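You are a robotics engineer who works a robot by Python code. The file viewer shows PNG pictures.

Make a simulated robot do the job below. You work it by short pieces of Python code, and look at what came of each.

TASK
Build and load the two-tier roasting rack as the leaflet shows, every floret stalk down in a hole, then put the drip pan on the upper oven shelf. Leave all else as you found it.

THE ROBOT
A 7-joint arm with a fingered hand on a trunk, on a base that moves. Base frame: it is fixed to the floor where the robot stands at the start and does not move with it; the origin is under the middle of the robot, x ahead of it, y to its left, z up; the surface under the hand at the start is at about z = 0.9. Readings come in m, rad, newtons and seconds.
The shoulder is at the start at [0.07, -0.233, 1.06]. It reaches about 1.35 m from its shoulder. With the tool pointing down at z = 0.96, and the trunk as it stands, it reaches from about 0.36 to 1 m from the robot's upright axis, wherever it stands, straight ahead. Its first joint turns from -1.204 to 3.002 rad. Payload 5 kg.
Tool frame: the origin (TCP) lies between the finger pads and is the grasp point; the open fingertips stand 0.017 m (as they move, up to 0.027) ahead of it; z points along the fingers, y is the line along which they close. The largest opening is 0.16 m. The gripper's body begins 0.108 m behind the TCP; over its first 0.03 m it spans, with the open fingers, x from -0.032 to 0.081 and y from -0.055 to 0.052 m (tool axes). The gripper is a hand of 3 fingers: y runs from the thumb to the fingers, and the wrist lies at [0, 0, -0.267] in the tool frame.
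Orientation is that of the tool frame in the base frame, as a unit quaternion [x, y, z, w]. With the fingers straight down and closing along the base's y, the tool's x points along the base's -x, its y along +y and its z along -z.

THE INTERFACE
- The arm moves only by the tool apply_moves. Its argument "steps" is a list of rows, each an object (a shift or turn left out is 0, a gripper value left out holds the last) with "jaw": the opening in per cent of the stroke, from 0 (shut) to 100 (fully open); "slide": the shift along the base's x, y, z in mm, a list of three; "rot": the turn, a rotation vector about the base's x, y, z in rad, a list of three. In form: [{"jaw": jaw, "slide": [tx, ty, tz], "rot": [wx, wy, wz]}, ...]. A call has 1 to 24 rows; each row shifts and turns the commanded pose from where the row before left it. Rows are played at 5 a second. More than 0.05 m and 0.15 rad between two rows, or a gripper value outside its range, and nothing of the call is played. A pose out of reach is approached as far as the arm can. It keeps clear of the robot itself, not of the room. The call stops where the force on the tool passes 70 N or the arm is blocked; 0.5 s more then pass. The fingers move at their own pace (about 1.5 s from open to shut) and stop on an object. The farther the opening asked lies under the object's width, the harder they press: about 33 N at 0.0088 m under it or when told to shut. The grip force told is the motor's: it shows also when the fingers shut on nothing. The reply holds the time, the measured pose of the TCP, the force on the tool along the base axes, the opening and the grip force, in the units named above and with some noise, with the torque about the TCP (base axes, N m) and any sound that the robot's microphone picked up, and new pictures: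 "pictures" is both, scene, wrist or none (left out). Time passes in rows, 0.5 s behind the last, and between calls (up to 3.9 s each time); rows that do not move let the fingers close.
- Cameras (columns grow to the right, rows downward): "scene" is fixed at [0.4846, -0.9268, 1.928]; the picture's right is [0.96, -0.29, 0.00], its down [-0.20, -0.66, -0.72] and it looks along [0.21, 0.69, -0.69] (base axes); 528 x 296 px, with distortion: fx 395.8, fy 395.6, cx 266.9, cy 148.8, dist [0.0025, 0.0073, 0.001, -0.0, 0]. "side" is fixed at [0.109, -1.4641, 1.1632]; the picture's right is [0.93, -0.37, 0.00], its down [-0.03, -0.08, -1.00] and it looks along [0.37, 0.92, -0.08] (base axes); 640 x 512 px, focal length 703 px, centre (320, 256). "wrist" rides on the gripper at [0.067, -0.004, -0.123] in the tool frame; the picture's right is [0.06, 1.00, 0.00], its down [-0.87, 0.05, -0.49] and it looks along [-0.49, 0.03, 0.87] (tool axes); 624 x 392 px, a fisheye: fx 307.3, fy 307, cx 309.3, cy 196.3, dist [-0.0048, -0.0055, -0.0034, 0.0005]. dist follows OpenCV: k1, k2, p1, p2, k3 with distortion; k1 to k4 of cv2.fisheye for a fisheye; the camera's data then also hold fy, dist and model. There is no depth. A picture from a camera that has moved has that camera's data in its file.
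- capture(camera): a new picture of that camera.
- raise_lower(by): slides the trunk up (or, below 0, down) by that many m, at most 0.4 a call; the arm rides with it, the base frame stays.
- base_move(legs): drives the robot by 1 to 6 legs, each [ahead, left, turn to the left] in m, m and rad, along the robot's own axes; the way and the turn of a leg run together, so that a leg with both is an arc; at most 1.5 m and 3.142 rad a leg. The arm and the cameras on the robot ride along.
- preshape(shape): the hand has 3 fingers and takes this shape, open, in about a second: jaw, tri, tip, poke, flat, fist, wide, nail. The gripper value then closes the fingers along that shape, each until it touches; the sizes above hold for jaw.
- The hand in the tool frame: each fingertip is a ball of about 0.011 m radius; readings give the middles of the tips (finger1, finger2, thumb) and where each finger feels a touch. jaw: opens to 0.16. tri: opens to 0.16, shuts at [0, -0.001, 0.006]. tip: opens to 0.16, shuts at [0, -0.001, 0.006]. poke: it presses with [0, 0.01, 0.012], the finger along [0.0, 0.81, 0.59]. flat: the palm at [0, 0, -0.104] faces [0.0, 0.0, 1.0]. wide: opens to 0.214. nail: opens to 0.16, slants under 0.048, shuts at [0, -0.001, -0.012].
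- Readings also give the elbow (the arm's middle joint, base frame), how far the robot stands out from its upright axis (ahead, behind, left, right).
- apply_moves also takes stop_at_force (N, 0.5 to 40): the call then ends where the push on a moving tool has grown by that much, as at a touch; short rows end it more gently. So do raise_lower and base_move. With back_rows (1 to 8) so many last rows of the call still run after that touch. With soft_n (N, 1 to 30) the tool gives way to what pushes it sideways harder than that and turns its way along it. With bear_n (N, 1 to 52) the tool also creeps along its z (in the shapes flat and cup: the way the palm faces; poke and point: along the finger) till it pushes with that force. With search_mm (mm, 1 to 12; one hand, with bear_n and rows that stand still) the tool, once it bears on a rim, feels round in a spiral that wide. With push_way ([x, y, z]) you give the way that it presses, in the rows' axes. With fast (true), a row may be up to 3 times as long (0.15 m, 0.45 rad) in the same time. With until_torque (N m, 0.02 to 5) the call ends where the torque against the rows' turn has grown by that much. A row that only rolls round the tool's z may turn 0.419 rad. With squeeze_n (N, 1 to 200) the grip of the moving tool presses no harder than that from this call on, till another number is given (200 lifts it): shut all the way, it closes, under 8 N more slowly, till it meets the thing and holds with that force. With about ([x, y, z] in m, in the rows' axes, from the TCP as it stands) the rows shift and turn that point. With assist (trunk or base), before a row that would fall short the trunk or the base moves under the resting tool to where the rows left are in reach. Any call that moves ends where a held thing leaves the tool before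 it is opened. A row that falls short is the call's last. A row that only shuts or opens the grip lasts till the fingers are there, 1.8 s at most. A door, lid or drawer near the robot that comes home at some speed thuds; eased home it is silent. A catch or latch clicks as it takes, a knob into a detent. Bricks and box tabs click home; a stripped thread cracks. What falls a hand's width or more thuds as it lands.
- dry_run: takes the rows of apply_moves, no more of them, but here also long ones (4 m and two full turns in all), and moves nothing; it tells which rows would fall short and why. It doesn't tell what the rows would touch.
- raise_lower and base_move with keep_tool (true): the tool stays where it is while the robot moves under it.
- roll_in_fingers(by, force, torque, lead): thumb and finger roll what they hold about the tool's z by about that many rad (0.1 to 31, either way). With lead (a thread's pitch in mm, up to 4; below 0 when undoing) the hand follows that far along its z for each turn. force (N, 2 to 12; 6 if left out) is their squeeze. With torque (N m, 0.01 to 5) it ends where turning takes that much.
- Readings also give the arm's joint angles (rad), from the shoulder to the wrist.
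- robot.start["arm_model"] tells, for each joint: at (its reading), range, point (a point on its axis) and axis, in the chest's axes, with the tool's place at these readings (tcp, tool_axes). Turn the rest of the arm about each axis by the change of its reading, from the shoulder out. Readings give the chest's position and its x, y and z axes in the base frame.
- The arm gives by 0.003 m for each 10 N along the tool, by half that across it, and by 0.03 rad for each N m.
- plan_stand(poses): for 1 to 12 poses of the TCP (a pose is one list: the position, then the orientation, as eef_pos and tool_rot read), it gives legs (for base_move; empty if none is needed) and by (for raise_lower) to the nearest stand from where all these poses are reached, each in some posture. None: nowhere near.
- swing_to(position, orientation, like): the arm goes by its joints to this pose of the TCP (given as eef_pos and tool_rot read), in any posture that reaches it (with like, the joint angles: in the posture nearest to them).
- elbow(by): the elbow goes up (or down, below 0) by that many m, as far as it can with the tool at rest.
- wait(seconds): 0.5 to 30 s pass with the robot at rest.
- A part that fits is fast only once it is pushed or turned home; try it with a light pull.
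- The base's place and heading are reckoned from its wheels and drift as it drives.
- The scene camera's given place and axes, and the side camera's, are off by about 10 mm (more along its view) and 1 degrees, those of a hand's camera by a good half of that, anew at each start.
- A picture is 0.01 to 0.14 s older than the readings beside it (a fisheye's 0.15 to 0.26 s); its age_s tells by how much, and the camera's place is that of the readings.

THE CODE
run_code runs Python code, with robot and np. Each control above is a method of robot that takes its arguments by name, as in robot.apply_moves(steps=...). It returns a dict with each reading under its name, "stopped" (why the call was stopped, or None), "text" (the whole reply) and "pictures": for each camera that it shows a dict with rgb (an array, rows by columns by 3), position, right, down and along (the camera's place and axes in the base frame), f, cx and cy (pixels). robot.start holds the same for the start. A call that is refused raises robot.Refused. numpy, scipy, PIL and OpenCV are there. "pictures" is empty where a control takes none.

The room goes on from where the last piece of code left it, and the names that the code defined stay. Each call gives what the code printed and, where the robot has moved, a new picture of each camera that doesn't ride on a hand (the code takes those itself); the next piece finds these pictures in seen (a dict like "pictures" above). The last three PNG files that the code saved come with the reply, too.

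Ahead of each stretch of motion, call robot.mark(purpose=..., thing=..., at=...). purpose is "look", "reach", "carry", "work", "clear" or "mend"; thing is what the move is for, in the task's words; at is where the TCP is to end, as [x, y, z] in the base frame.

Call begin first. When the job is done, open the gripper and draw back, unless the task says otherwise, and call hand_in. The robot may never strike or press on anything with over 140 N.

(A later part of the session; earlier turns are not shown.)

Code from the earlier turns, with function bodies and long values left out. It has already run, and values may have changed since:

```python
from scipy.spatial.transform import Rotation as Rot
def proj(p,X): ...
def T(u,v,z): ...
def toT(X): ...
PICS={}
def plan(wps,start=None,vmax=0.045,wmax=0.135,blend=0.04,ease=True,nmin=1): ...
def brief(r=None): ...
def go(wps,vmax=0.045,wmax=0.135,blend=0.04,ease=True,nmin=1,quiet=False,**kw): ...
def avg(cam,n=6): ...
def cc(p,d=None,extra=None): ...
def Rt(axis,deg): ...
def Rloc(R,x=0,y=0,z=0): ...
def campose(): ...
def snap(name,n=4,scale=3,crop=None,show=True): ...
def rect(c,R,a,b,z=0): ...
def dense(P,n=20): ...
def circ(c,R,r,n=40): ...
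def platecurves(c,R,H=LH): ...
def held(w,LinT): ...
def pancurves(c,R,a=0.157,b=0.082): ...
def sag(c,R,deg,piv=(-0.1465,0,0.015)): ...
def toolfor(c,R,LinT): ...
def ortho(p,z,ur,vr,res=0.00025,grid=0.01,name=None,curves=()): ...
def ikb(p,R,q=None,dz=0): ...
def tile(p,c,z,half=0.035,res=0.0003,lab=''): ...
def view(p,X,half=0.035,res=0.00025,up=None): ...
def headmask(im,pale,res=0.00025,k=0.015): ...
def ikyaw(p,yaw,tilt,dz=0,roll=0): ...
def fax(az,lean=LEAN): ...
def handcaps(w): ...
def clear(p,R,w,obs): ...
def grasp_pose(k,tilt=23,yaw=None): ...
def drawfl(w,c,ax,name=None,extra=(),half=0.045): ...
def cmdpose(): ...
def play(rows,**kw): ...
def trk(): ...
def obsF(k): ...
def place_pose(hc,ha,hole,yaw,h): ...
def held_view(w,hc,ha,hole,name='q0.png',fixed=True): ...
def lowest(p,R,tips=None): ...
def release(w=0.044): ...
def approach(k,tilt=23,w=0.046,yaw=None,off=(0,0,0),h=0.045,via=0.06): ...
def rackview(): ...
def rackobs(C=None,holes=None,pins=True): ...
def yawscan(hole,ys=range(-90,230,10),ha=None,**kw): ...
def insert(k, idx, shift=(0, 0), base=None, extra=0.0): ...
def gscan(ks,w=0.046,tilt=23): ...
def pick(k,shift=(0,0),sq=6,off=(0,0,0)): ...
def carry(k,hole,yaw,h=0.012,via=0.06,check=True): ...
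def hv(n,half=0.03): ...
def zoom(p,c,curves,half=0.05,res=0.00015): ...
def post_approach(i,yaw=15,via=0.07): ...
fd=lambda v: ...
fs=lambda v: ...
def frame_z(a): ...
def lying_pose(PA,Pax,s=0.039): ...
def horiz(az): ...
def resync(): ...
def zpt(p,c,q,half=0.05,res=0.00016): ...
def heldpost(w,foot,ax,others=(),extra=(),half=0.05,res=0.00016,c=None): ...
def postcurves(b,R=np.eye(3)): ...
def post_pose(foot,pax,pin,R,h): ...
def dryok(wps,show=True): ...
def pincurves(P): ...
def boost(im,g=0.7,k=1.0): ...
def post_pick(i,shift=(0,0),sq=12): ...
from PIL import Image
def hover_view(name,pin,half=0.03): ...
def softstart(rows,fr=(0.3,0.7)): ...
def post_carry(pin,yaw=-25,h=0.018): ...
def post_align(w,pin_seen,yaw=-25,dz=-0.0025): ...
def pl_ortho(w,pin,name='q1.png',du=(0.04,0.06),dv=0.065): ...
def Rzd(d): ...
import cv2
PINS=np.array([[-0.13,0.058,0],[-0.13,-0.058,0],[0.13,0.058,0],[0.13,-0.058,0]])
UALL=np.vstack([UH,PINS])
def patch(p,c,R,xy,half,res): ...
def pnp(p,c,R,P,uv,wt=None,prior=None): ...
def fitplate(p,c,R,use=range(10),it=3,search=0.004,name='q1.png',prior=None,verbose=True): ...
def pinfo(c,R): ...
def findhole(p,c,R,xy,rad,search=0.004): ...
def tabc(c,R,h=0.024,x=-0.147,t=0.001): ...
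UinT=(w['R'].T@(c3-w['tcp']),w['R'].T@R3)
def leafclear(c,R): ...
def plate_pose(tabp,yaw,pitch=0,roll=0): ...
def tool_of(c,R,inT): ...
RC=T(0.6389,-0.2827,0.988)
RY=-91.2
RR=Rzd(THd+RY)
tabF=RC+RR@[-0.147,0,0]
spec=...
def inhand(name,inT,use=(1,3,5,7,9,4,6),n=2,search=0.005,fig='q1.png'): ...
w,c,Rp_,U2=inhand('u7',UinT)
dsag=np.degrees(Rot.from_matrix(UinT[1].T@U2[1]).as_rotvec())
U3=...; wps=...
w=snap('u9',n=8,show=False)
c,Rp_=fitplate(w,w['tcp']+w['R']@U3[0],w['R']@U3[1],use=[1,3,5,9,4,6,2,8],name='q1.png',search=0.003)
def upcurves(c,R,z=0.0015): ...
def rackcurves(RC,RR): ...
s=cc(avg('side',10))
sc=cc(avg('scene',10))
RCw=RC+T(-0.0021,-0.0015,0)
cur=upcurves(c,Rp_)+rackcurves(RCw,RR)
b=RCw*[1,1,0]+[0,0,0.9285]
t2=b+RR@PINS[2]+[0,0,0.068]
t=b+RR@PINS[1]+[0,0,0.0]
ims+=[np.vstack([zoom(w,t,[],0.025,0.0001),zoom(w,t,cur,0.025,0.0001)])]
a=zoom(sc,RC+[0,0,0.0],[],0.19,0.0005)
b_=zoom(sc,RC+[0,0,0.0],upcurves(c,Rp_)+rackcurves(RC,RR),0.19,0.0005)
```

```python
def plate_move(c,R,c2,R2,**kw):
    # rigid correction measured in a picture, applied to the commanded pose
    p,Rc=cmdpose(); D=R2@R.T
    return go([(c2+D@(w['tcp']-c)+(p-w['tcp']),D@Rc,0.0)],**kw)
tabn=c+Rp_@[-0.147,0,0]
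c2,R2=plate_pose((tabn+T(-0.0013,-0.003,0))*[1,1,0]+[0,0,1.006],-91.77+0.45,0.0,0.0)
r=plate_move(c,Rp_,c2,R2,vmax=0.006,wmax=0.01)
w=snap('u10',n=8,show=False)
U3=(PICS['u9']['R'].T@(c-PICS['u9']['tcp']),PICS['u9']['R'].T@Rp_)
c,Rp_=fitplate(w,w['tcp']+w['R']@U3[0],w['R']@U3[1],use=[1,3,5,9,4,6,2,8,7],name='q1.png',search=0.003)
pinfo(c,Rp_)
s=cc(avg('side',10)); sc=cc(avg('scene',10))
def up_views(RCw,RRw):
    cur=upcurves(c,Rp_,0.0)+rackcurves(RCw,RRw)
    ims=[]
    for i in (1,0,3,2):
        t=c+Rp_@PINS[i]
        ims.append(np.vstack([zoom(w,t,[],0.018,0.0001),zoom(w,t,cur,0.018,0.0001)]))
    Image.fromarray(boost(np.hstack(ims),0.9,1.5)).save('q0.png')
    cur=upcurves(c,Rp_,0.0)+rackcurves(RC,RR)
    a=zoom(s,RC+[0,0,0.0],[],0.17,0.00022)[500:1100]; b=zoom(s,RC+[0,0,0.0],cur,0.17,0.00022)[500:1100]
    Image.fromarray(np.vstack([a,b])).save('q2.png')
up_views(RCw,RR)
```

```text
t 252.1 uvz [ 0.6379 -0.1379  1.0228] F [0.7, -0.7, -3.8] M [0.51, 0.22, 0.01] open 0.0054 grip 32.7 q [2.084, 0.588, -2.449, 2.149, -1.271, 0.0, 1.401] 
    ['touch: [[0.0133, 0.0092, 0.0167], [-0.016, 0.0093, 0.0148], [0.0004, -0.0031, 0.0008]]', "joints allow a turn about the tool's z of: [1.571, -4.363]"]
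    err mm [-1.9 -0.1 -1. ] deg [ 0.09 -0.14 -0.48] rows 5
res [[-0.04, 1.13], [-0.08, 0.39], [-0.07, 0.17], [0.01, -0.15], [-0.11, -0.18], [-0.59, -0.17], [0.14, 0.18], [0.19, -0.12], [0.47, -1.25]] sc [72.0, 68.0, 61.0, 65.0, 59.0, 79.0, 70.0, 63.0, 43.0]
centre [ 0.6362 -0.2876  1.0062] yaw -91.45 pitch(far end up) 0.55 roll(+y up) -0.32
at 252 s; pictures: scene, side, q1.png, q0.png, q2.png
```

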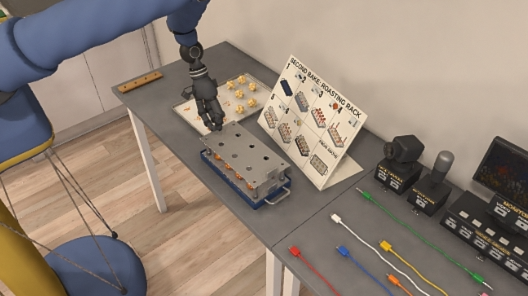

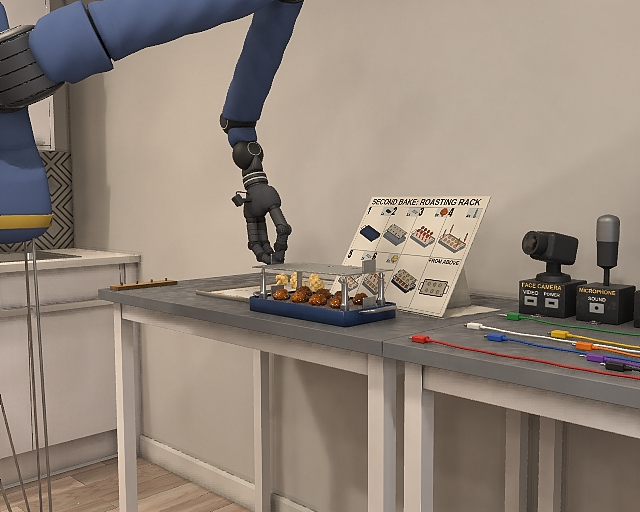

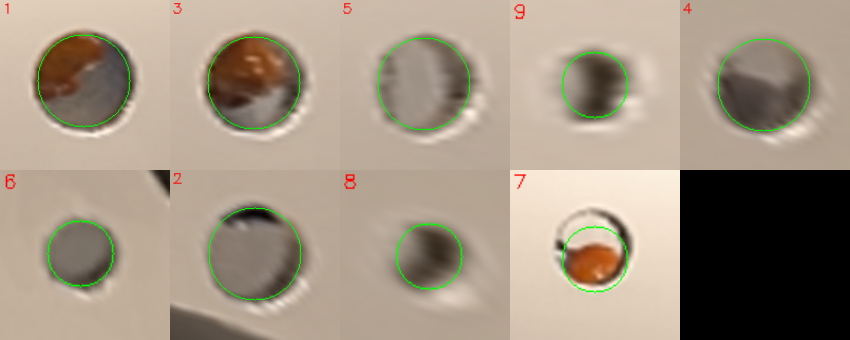

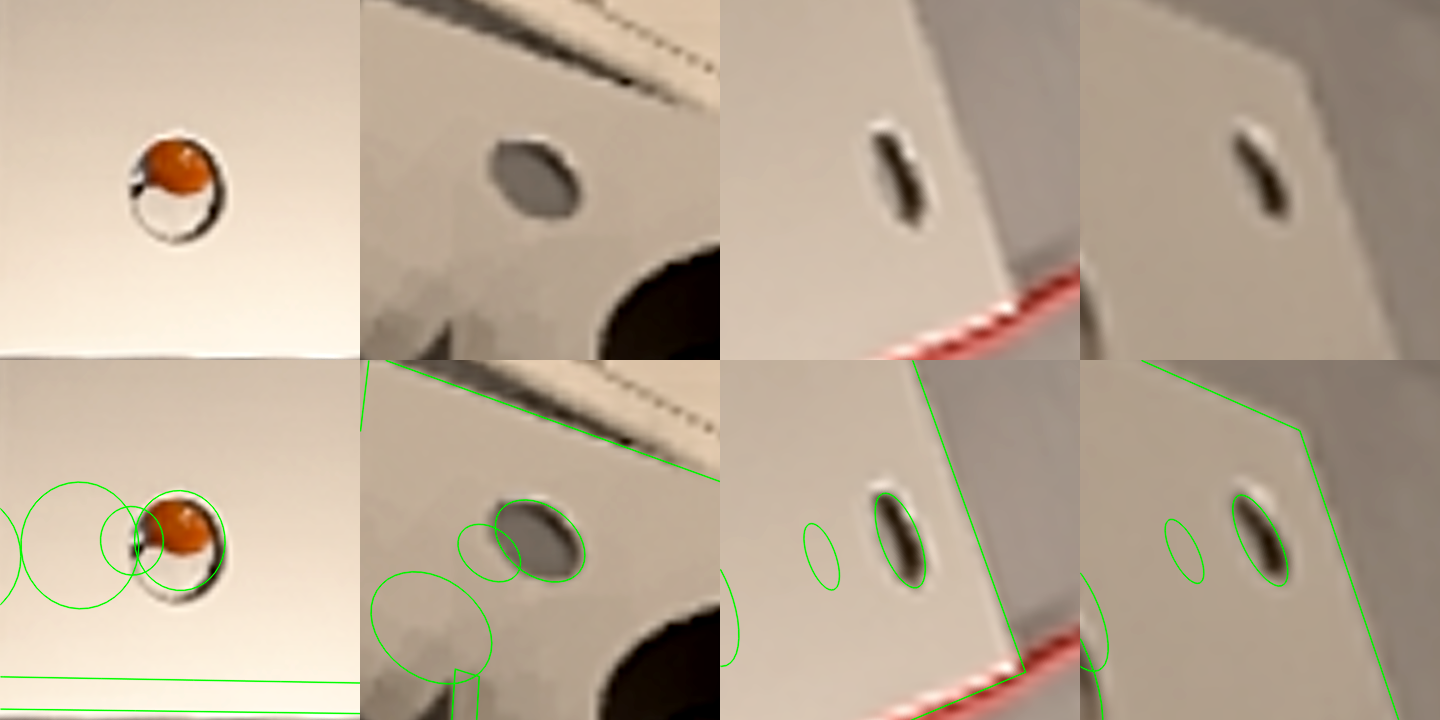

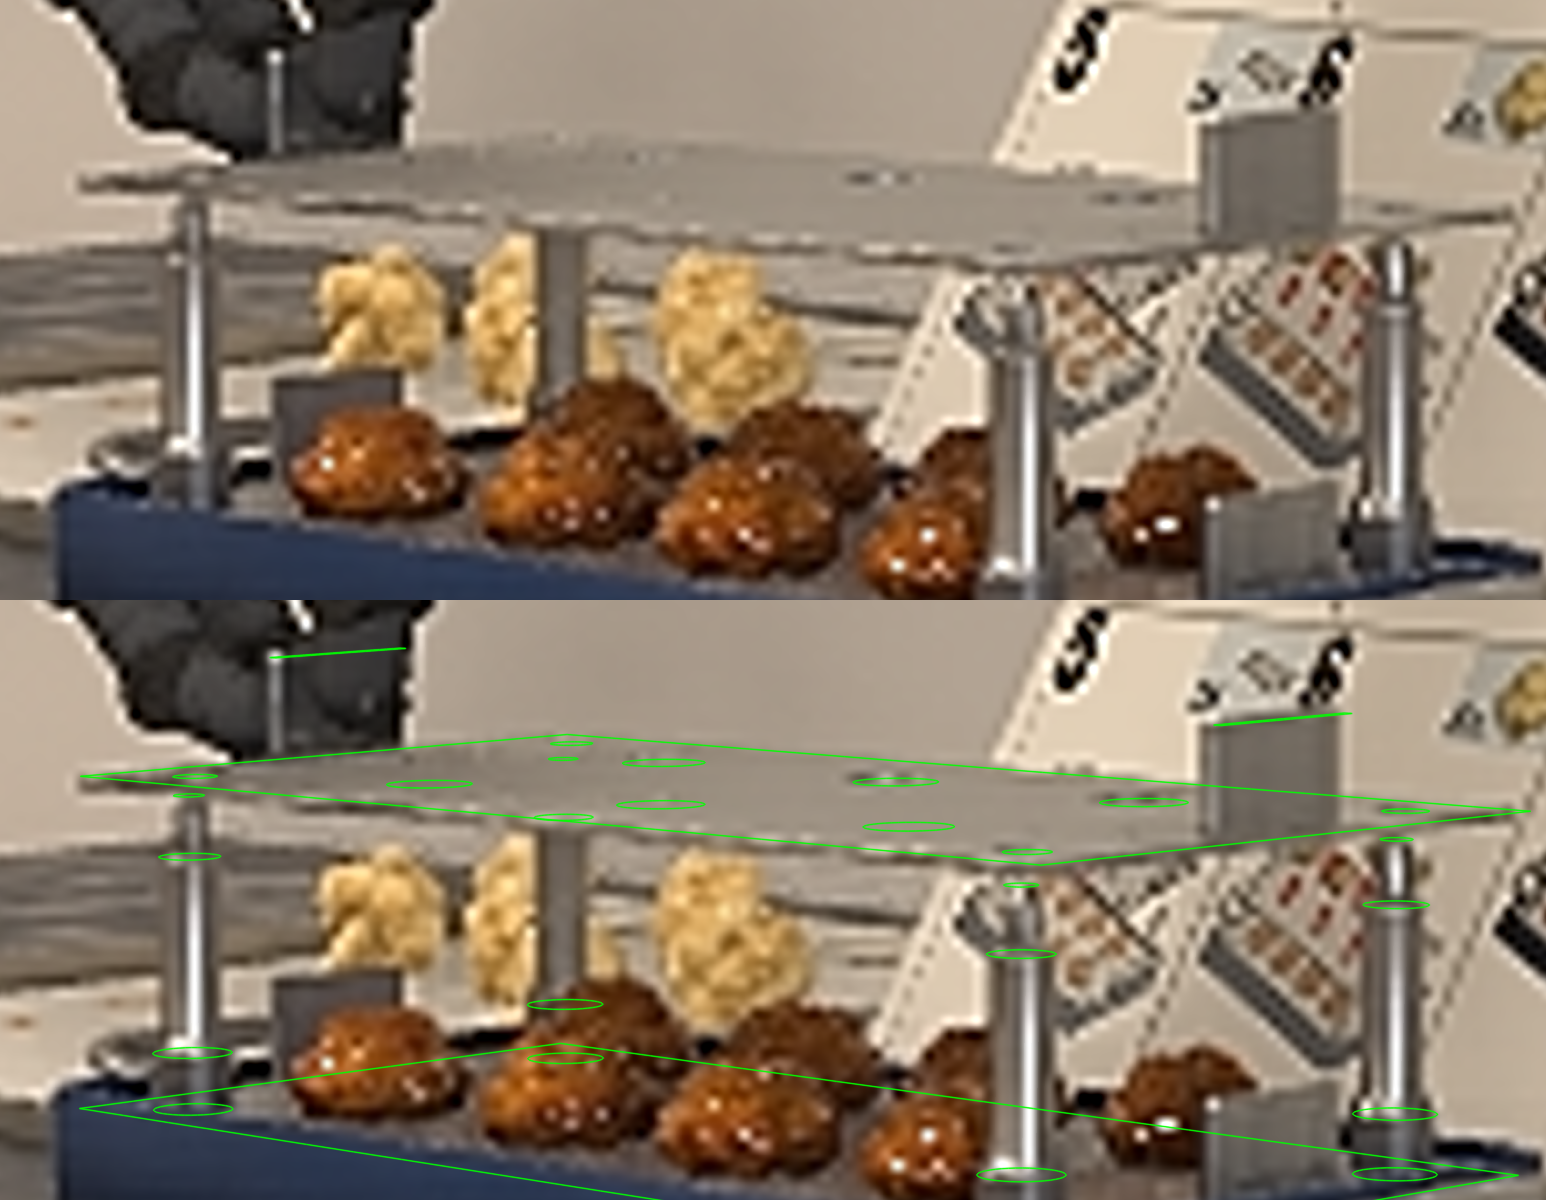

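```python
c,Rp_=fitplate(w,w['tcp']+w['R']@U3[0],w['R']@U3[1],use=[3,5,9,4,6,2,8,1],name=None,search=0.002)
pinfo(c,Rp_)
cU,RU=w['tcp']+w['R']@U3[0],w['R']@U3[1]; pinfo(cU,RU)
# pan rim as seen in u9 and u10, rectified at rim height in the rack frame
def strip(p,c0,R,xr,yr,z,res=0.00025):
    gx,gy=np.meshgrid(np.arange(xr[0],xr[1],res),np.arange(yr[1],yr[0],-res))
    X=c0*[1,1,0]+[0,0,z]+np.c_[gx.ravel(),gy.ravel(),0*gx.ravel()]@R.T
    uv=np.asarray(proj(p,X)).reshape(gx.shape+(2,)).astype(np.float32)
    im=np.clip(cv2.remap(p['rgb'].astype(np.float32),uv[...,0],uv[...,1],cv2.INTER_CUBIC),0,255).astype(np.uint8)
    im=np.ascontiguousarray(im)
    for y in np.arange(np.ceil(yr[0]*200)/200,yr[1],0.005):
        j=int(round((yr[1]-y)/res))
        for x0 in range(0,im.shape[1],100): cv2.line(im,(x0,j),(x0+8,j),(255,0,0),1)
        cv2.putText(im,'%d'%round(y*1000),(10,j+3),0,0.33,(255,0,0),1)
    return im
w9=cc(PICS['u9'])
ims=[strip(w9,RCw,RR,(-0.17,0.17),(-0.10,-0.065),0.933),strip(w,RCw,RR,(-0.17,0.17),(-0.10,-0.065),0.933),strip(w9,RCw,RR,(-0.17,0.17),(0.055,0.11),0.933),strip(w,RCw,RR,(-0.17,0.17),(0.055,0.11),0.933)]
for k in ['hov1','l_i','f_o6','f_o3']:
    ims.append(strip(cc(PICS[k]),RC,RR,(-0.17,0.17),(-0.10,-0.065),0.931))
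Image.fromarray(np.vstack(ims)).save('q0.png')
```

```text
res [[-0.12, -0.12], [-0.05, 0.02], [0.12, -0.16], [-0.17, -0.07], [-0.02, -0.09], [0.05, 0.13], [0.17, 0.18], [0.04, 0.1]] sc [68.0, 61.0, 65.0, 59.0, 80.0, 71.0, 63.0, 73.0]
centre [ 0.6358 -0.287   1.0067] yaw -91.25 pitch(far end up) 0.46 roll(+y up) -0.11
centre [ 0.6351 -0.2867  1.0066] yaw -91.27 pitch(far end up) 0.46 roll(+y up) -0.16
at 252 s; pictures: q0.png
```

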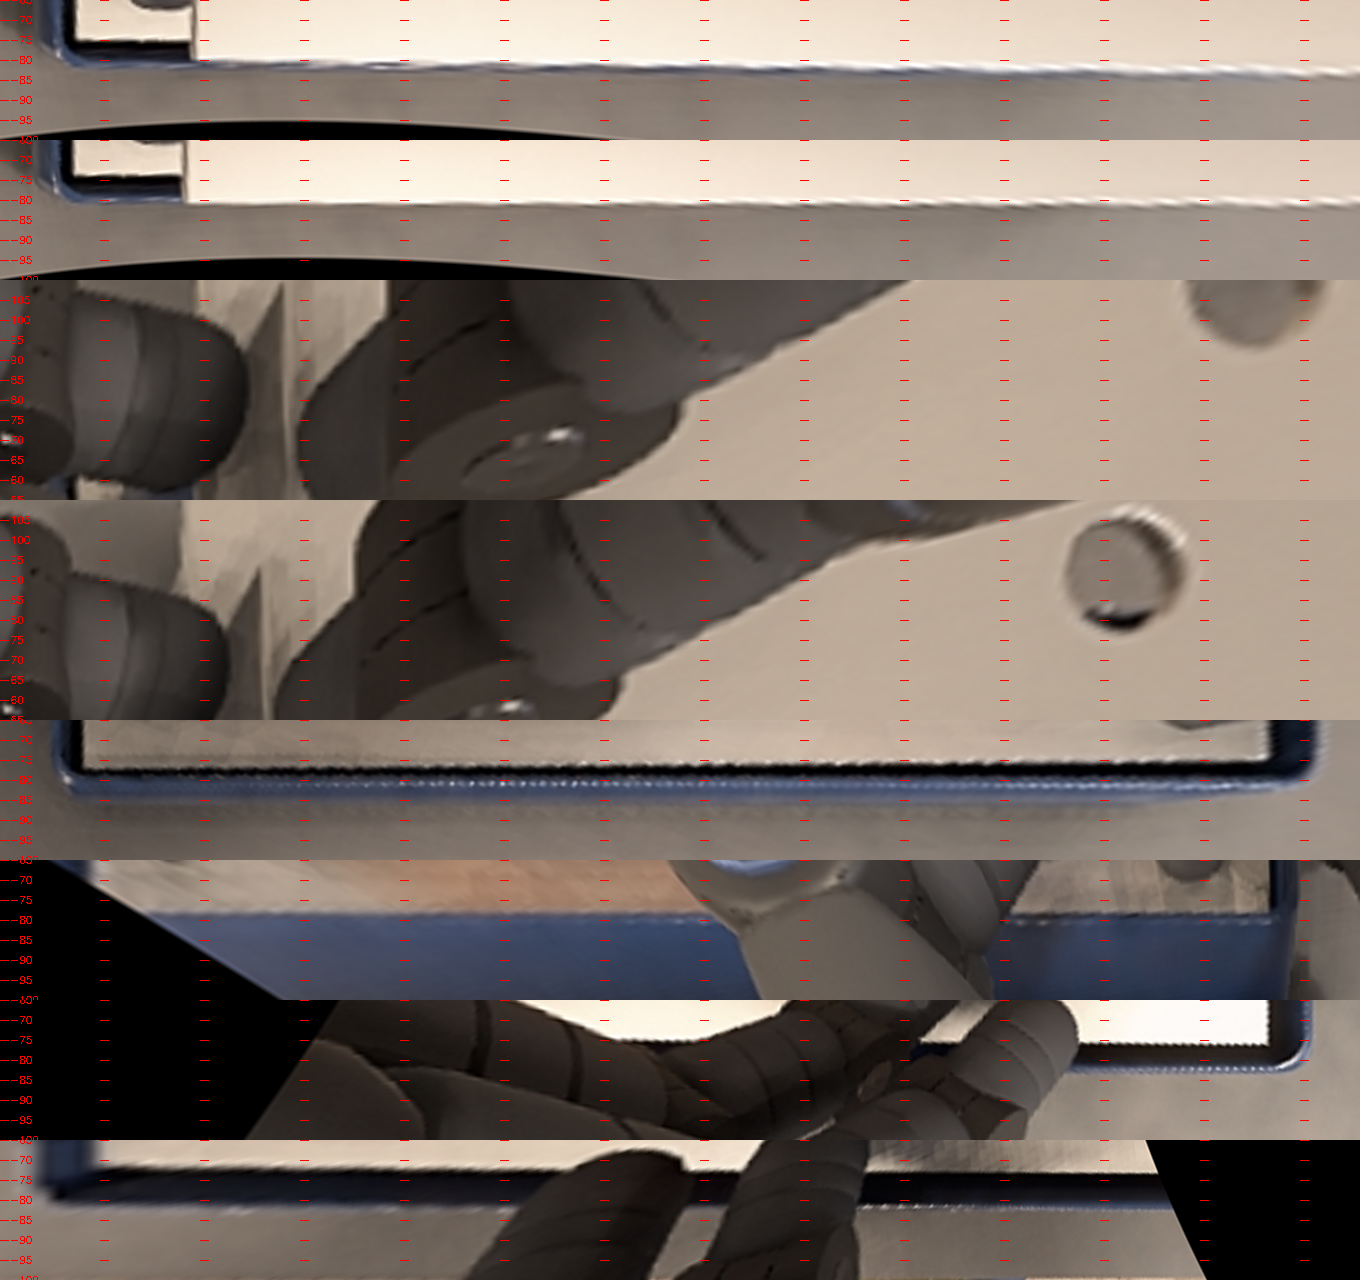

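```python
p,R=cmdpose()
d=T(0.0020,0.0026,0)
r=go([(p+d,R,0.0),(p+d-[0,0,0.0065],R,0.0)],vmax=0.0018,blend=0.001,stop_at_force=2.5)
U3=(w['R'].T@(c-w['tcp']),w['R'].T@Rp_)
def up_look(name,use=[3,5,4,2,1]):
    global w,c,Rp_,s
    w=snap(name,n=8,show=False)
    c0,R0_=w['tcp']+w['R']@U3[0],w['R']@U3[1]; pinfo(c0,R0_)
    c,Rp_=fitplate(w,c0,R0_,use=use,name='q1.png',search=0.002,prior=np.array([300,300,300,30,30,30]))
    pinfo(c,Rp_)
    s=cc(avg('side',10))
    up_views(RCw,RR)
up_look('u11')
```

```text
t 254.0 uvz [ 0.6406 -0.1368  1.0158] F [0.7, 0.1, -3.7] M [0.48, 0.19, 0.05] open 0.0053 grip 33.5 q [2.08, 0.585, -2.45, 2.145, -1.264, -0.002, 1.401] 
    ['touch: [[0.013, 0.0094, 0.0164], [-0.0177, 0.009, 0.0144], [-0.0002, -0.0042, 0.001]]', "joints allow a turn about the tool's z of: [1.571, -4.363]"]
    err mm [-1.1 -1.6 -1.5] deg [ 0.32 -0.18 -0.34] rows 7
centre [ 0.6377 -0.2838  0.9987] yaw -91.24 pitch(far end up) 0.18 roll(+y up) 0.08
res [[-0.06, 0.11], [-0.03, -0.15], [0.14, 0.27], [-0.14, -0.18], [0.07, 0.01]] sc [72.0, 69.0, 55.0, 73.0, 75.0]
centre [ 0.6381 -0.2836  0.9969] yaw -91.08 pitch(far end up) -0.60 roll(+y up) 0.07
at 254 s; pictures: scene, side, q1.png, q0.png, q2.png
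```

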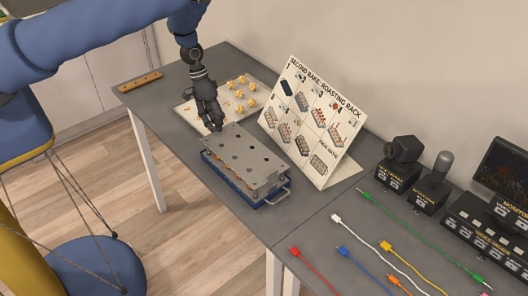

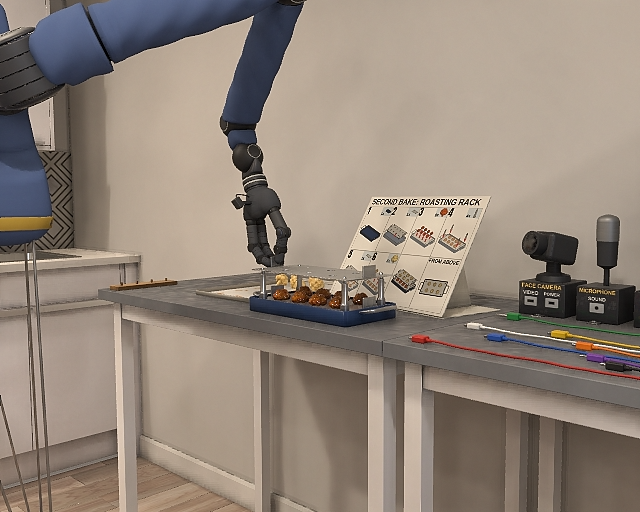

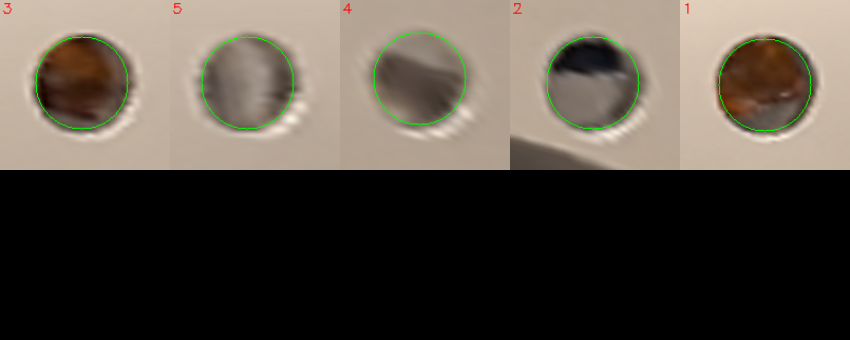

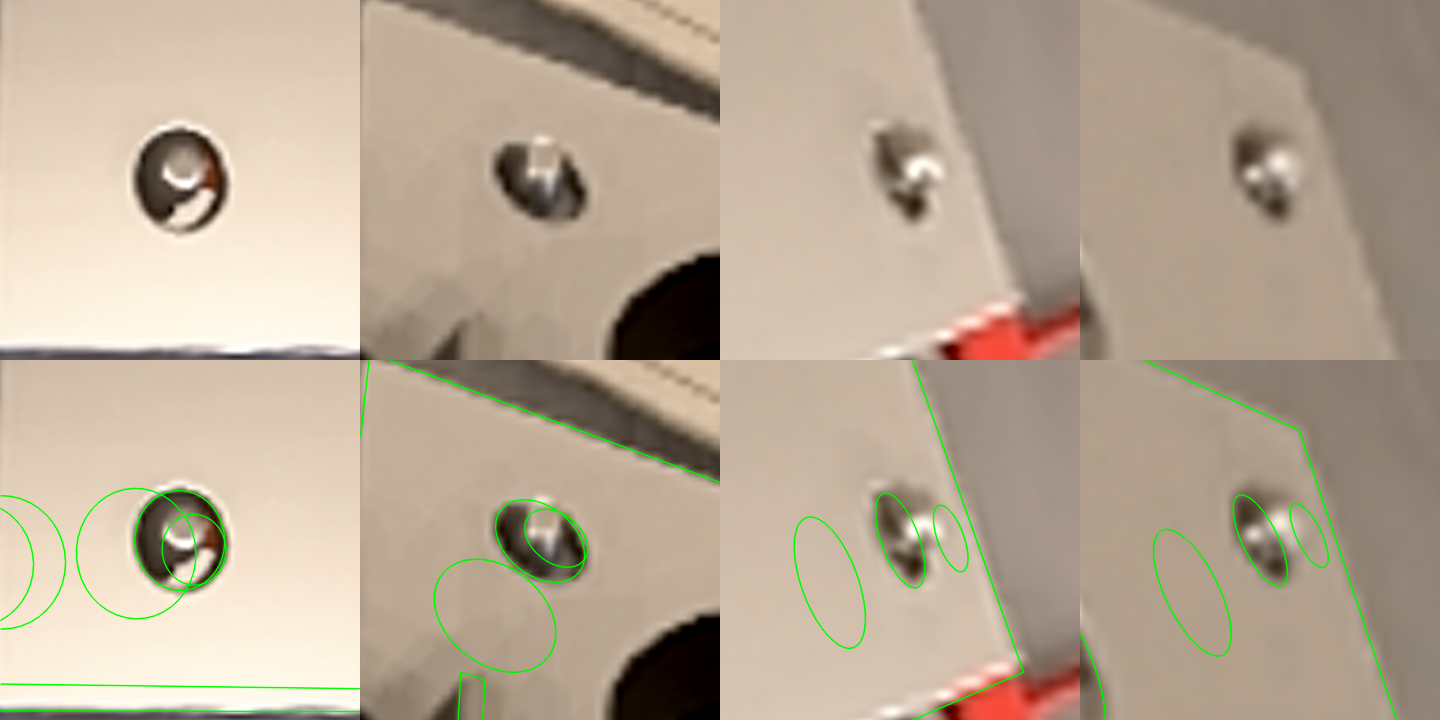

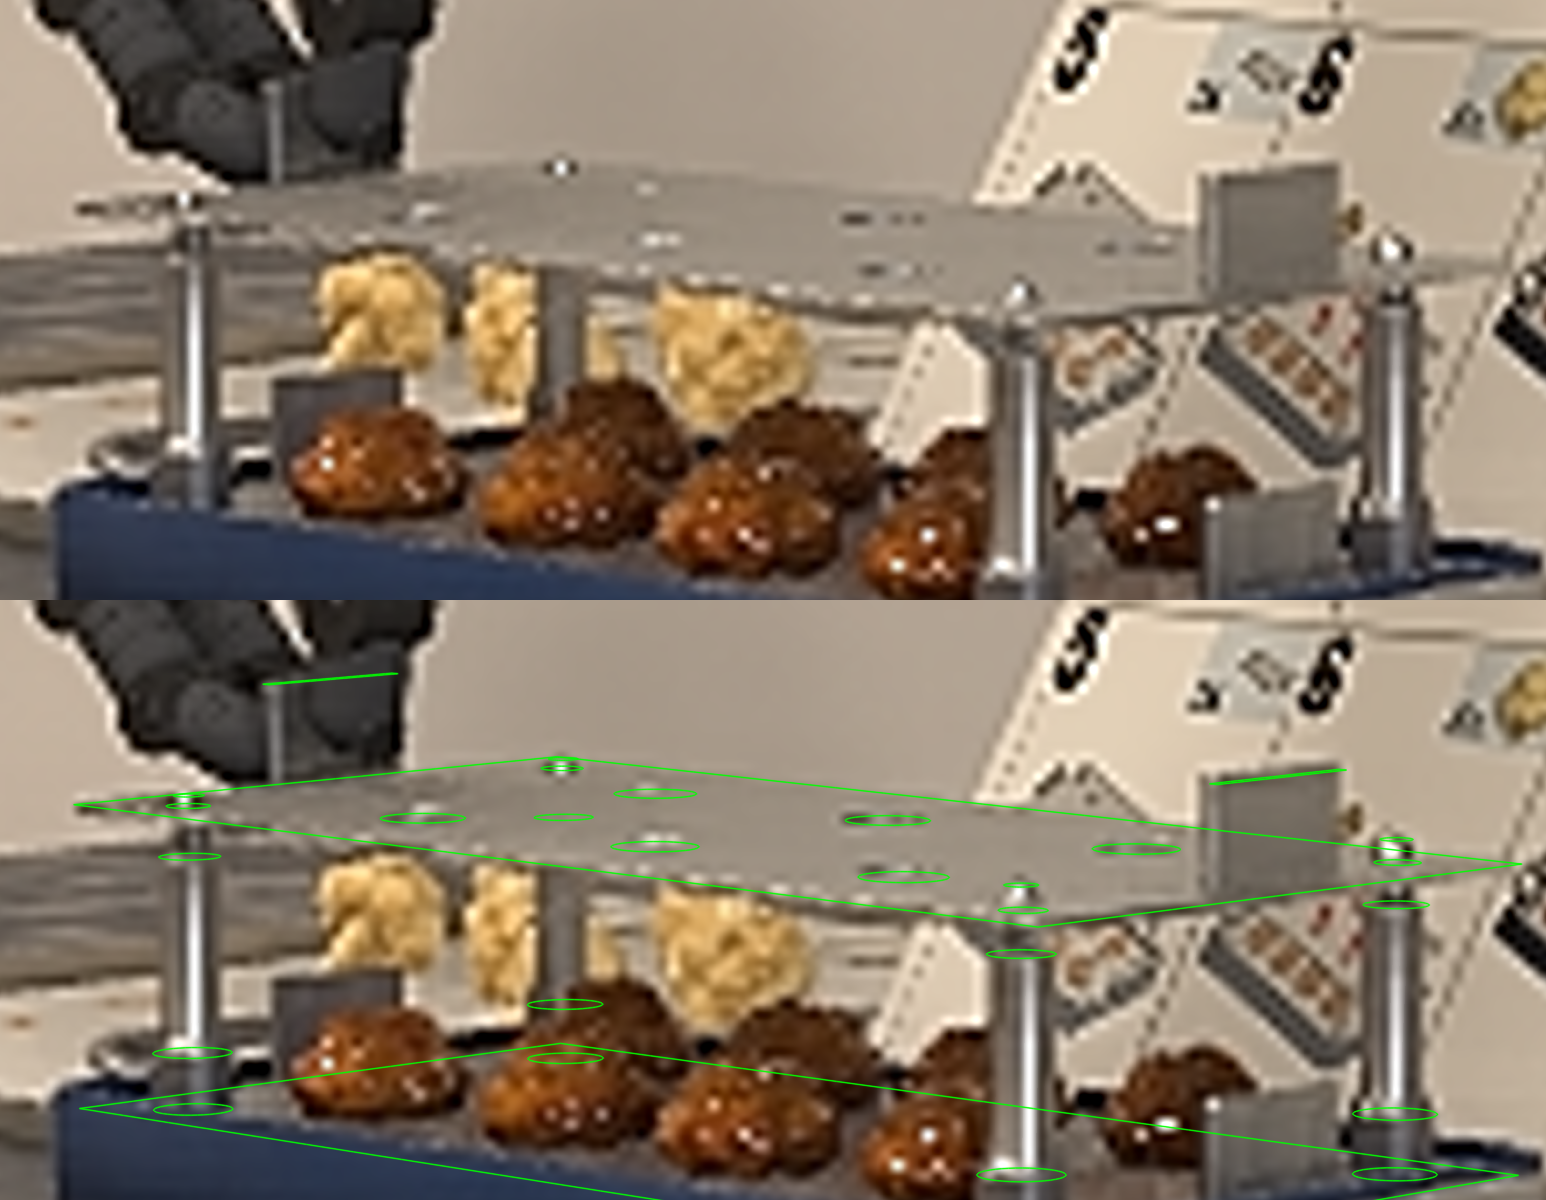

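```python
p,R=cmdpose()
robot.mark(purpose='work',thing='upper plate',at=list(p-[0,0,0.011]))
d=T(0.0007,0.0003,0)
r=go([(p+d-[0,0,0.002],R,0.0),(p+d-[0,0,0.015],R,0.0)],vmax=0.0018,blend=0.001,stop_at_force=6)
print(r['text'])
up_look('u12')
```

```text
t 256.3 uvz [ 0.641  -0.1356  1.0082] F [0.0, -0.4, -3.7] M [0.48, 0.23, 0.02] open 0.0049 grip 32.7 q [2.065, 0.579, -2.452, 2.135, -1.26, -0.01, 1.403] STOP:stopped in row 9: the force on the tool changed by as much as was asked; the commanded pose now lies on the row's line, as far along as the tool got
    ['touch: [[0.0139, 0.0088, 0.0162], [-0.0154, 0.0083, 0.015], [0.0002, -0.0039, 0.0007]]', "joints allow a turn about the tool's z of: [1.571, -4.363]", "stopped in row 9: the force on the tool changed by as much as was asked; the commanded pose now lies on the row's line, as far along as the tool got"]
    err mm [-1.5 -0.7  5.9] deg [ 0.06 -0.03 -0.5 ] rows 10
time_s: 256.3
eef_pos: [0.6414, 0.1335, 1.0082]
tool_rot: [-0.189, 0.962, -0.193, 0.038]
wrist_force: [0.0, -0.4, -3.7]
moment: [0.48, 0.23, 0.02]
opening: 0.0049
grip_force: 32.7
shape: jaw
fingertips: [[0.0149, 0.0118, 0.0049], [-0.015, 0.0124, 0.0053], [0.0001, -0.0112, 0.0041]]
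touch: [[0.0139, 0.0088, 0.0162], [-0.0154, 0.0083, 0.015], [0.0002, -0.0039, 0.0007]]
joint angles: [2.065, 0.579, -2.452, 2.135, -1.26, -0.01, 1.403]
elbow: [0.6011, -0.0639, 1.6176]
joints allow a turn about the tool's z of: [1.571, -4.363]
trunk travel left (down, up): [-0.804, 0.136]
robot x, y, heading: [-0.0705, 0.2111, 0.408]
stands out: [0.685, 0.28, 0.28, 0.624]
chest position: [-0.0641, 0.2086, 1.4118]
chest axes: [[0.9169, 0.3991, -0.0046], [-0.3991, 0.9169, 0.0041], [0.0058, -0.002, 1.0]]
stopped in row 9: the force on the tool changed by as much as was asked; the commanded pose now lies on the row's line, as far along as the tool got
centre [ 0.6386 -0.2842  0.9896] yaw -91.41 pitch(far end up) 0.42 roll(+y up) -0.08
res [[-0.21, -0.04], [0.13, 0.1], [0.02, -0.01], [-0.06, -0.08], [0.11, 0.03]] sc [72.0, 65.0, 51.0, 66.0, 76.0]
centre [ 0.6384 -0.2837  0.9897] yaw -91.37 pitch(far end up) 0.07 roll(+y up) 0.01
at 256 s; pictures: scene, side, q1.png, q0.png, q2.png
```

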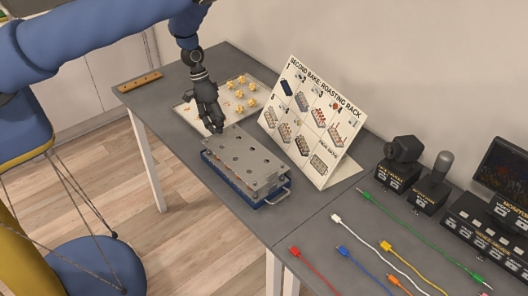

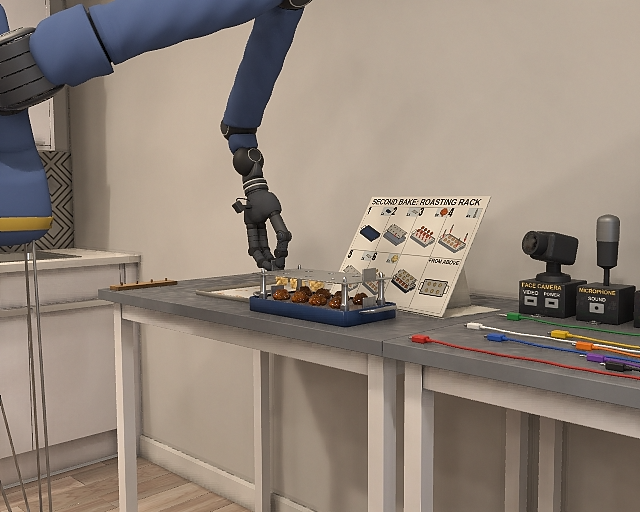

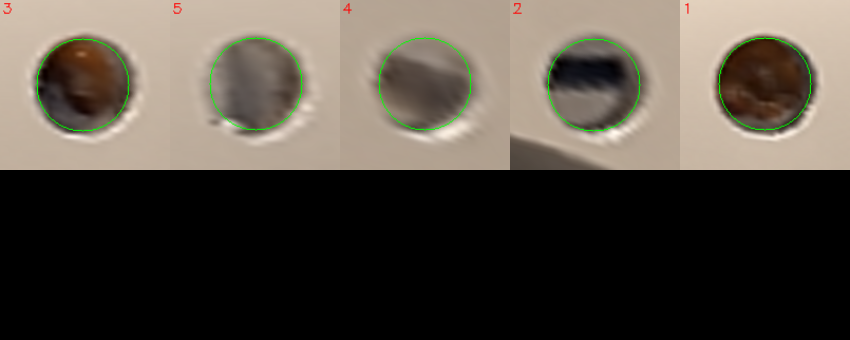

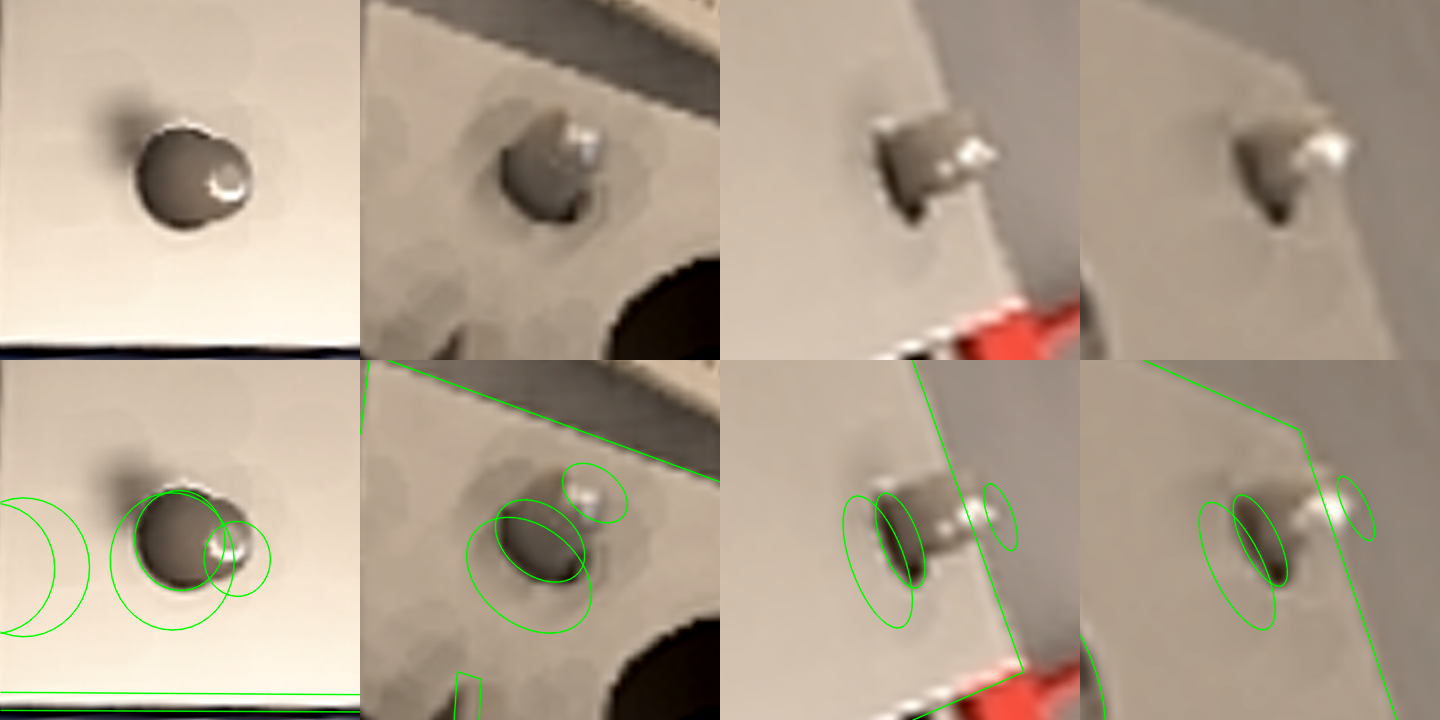

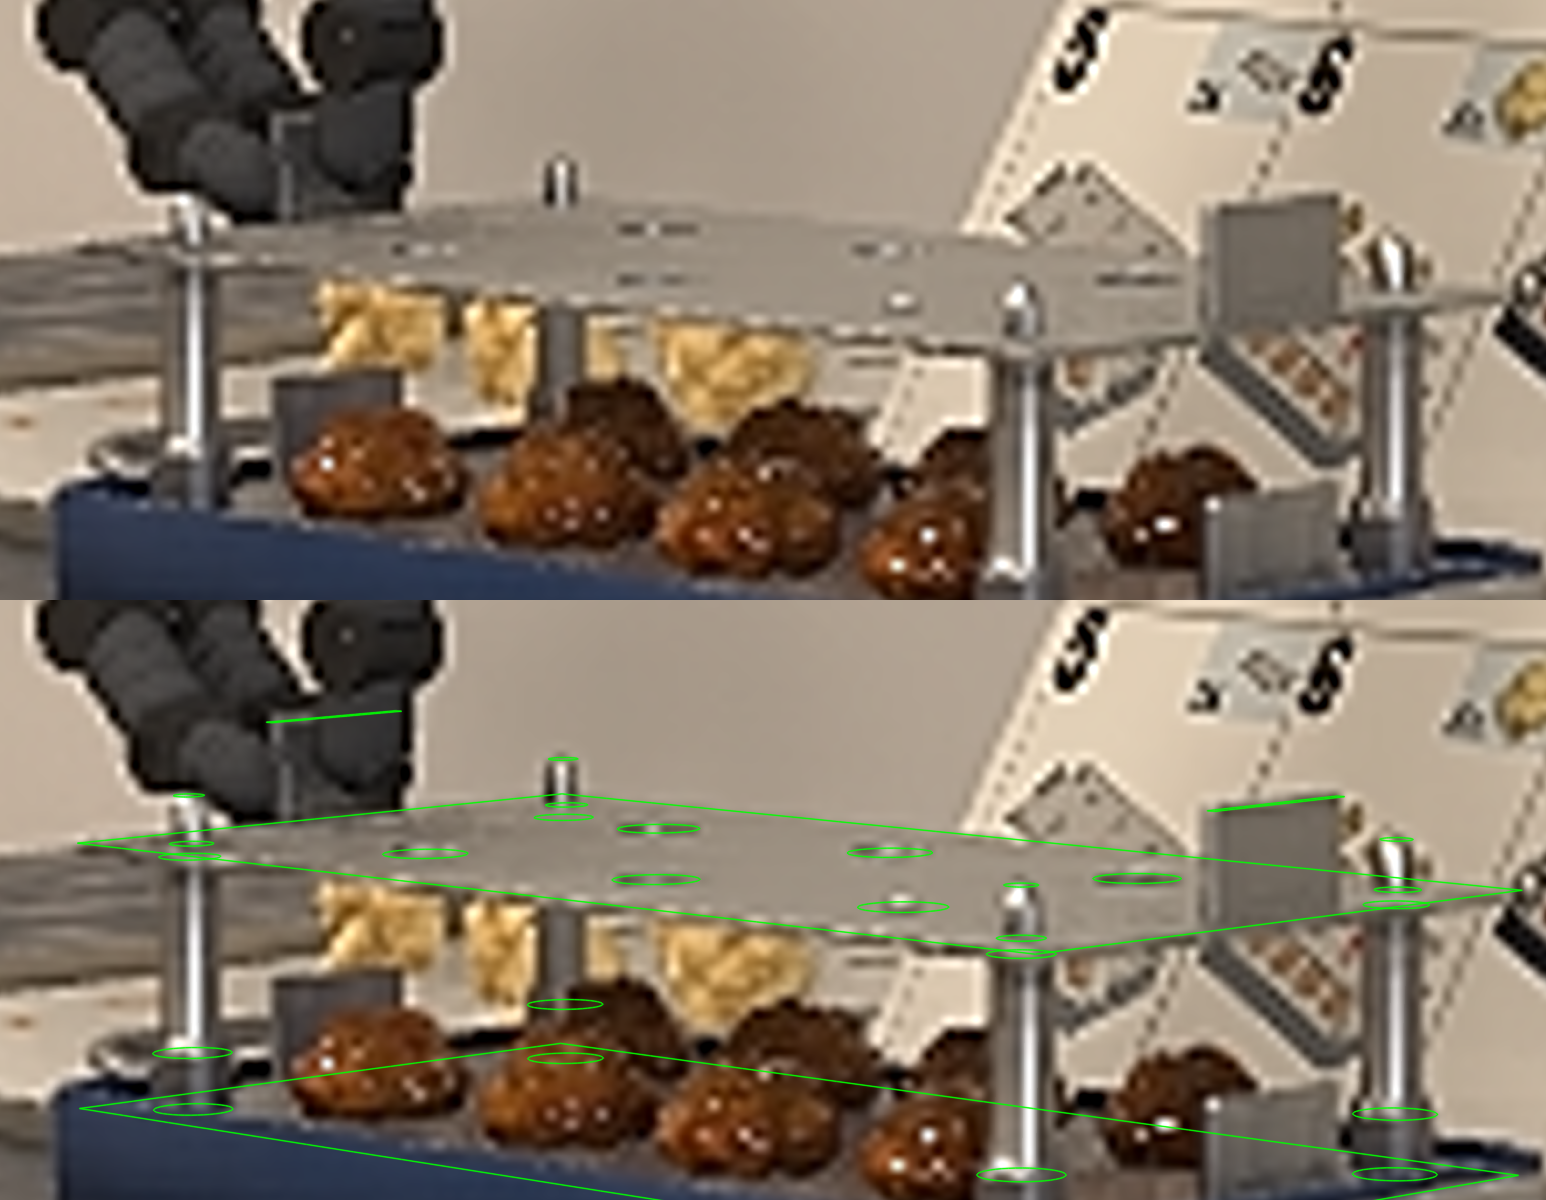

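```python
resync()
print(toT(cmdpose()[0]))
r=play([{'jaw':0,'slide':[0,0,-1.3]},{'jaw':0,'slide':[0,0,-1.3]},{'jaw':0},{'jaw':0}]); brief(r)
```

```text
[ 0.641  -0.1359  1.0075]
t 257.1 uvz [ 0.6402 -0.1355  1.0064] F [1.4, 0.8, 3.3] M [0.42, 0.16, 0.02] open 0.0048 grip 32.7 q [2.061, 0.578, -2.45, 2.135, -1.262, -0.012, 1.407] 
    ['mean force: [1.73, -0.05, 3.64]', 'touch: [[0.014, 0.0083, 0.0152], [-0.0162, 0.0078, 0.0146], [0.0002, -0.003, 0.0006]]', "joints allow a turn about the tool's z of: [1.571, -4.363]"]
at 257 s; pictures: scene, side
```

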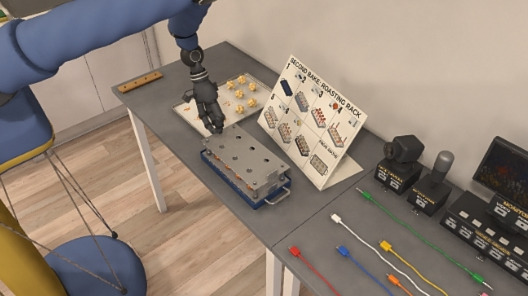

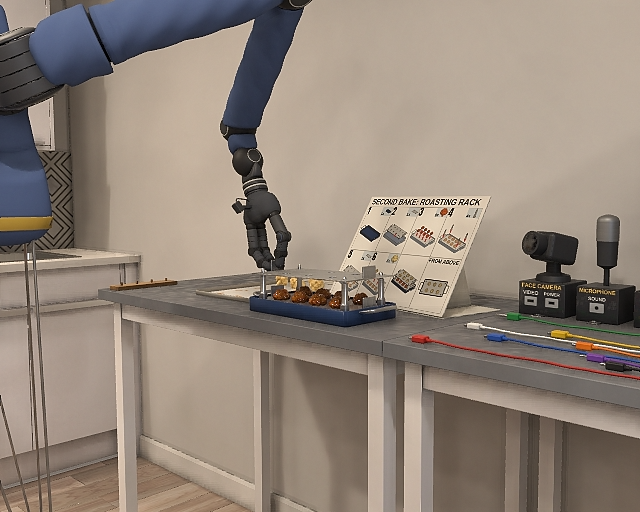

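```python
p,R=cmdpose()
axv=RR[:,1]
D=Rot.from_rotvec(axv*np.radians(1.1)).as_matrix()
piv=c+Rp_@[-0.13,0,0]
r=go([(piv+D@(p-piv),D@R,0.0)],wmax=0.007)
print([l for l in r['text'].split('\n') if 'heard' in l or 'moment' in l or 'force' in l])
up_look('u13')
```

```text
t 258.2 uvz [ 0.6402 -0.1359  1.0065] F [0.1, 0.8, 3.9] M [0.4, 0.16, 0.01] open 0.0048 grip 33.1 q [2.065, 0.59, -2.45, 2.135, -1.255, -0.012, 1.396] 
    ['touch: [[0.0143, 0.0081, 0.015], [-0.0158, 0.008, 0.0154], [-0.0001, -0.0022, 0.0005]]', "joints allow a turn about the tool's z of: [1.571, -4.363]"]
    err mm [-0.8  0.3  1.3] deg [-0.24 -0.08  0.07] rows 5
['wrist_force: [0.1, 0.8, 3.9]', 'moment: [0.4, 0.16, 0.01]', 'grip_force: 33.1']
centre [ 0.6379 -0.2842  0.9875] yaw -91.46 pitch(far end up) -0.34 roll(+y up) -0.02
res [[-0.03, 0.09], [0.14, 0.1], [-0.12, -0.19], [0.08, 0.03], [-0.03, -0.05]] sc [70.0, 72.0, 57.0, 66.0, 75.0]
centre [ 0.6378 -0.284   0.9901] yaw -91.38 pitch(far end up) 0.22 roll(+y up) 0.11
at 258 s; pictures: scene, side, q1.png, q0.png, q2.png
```

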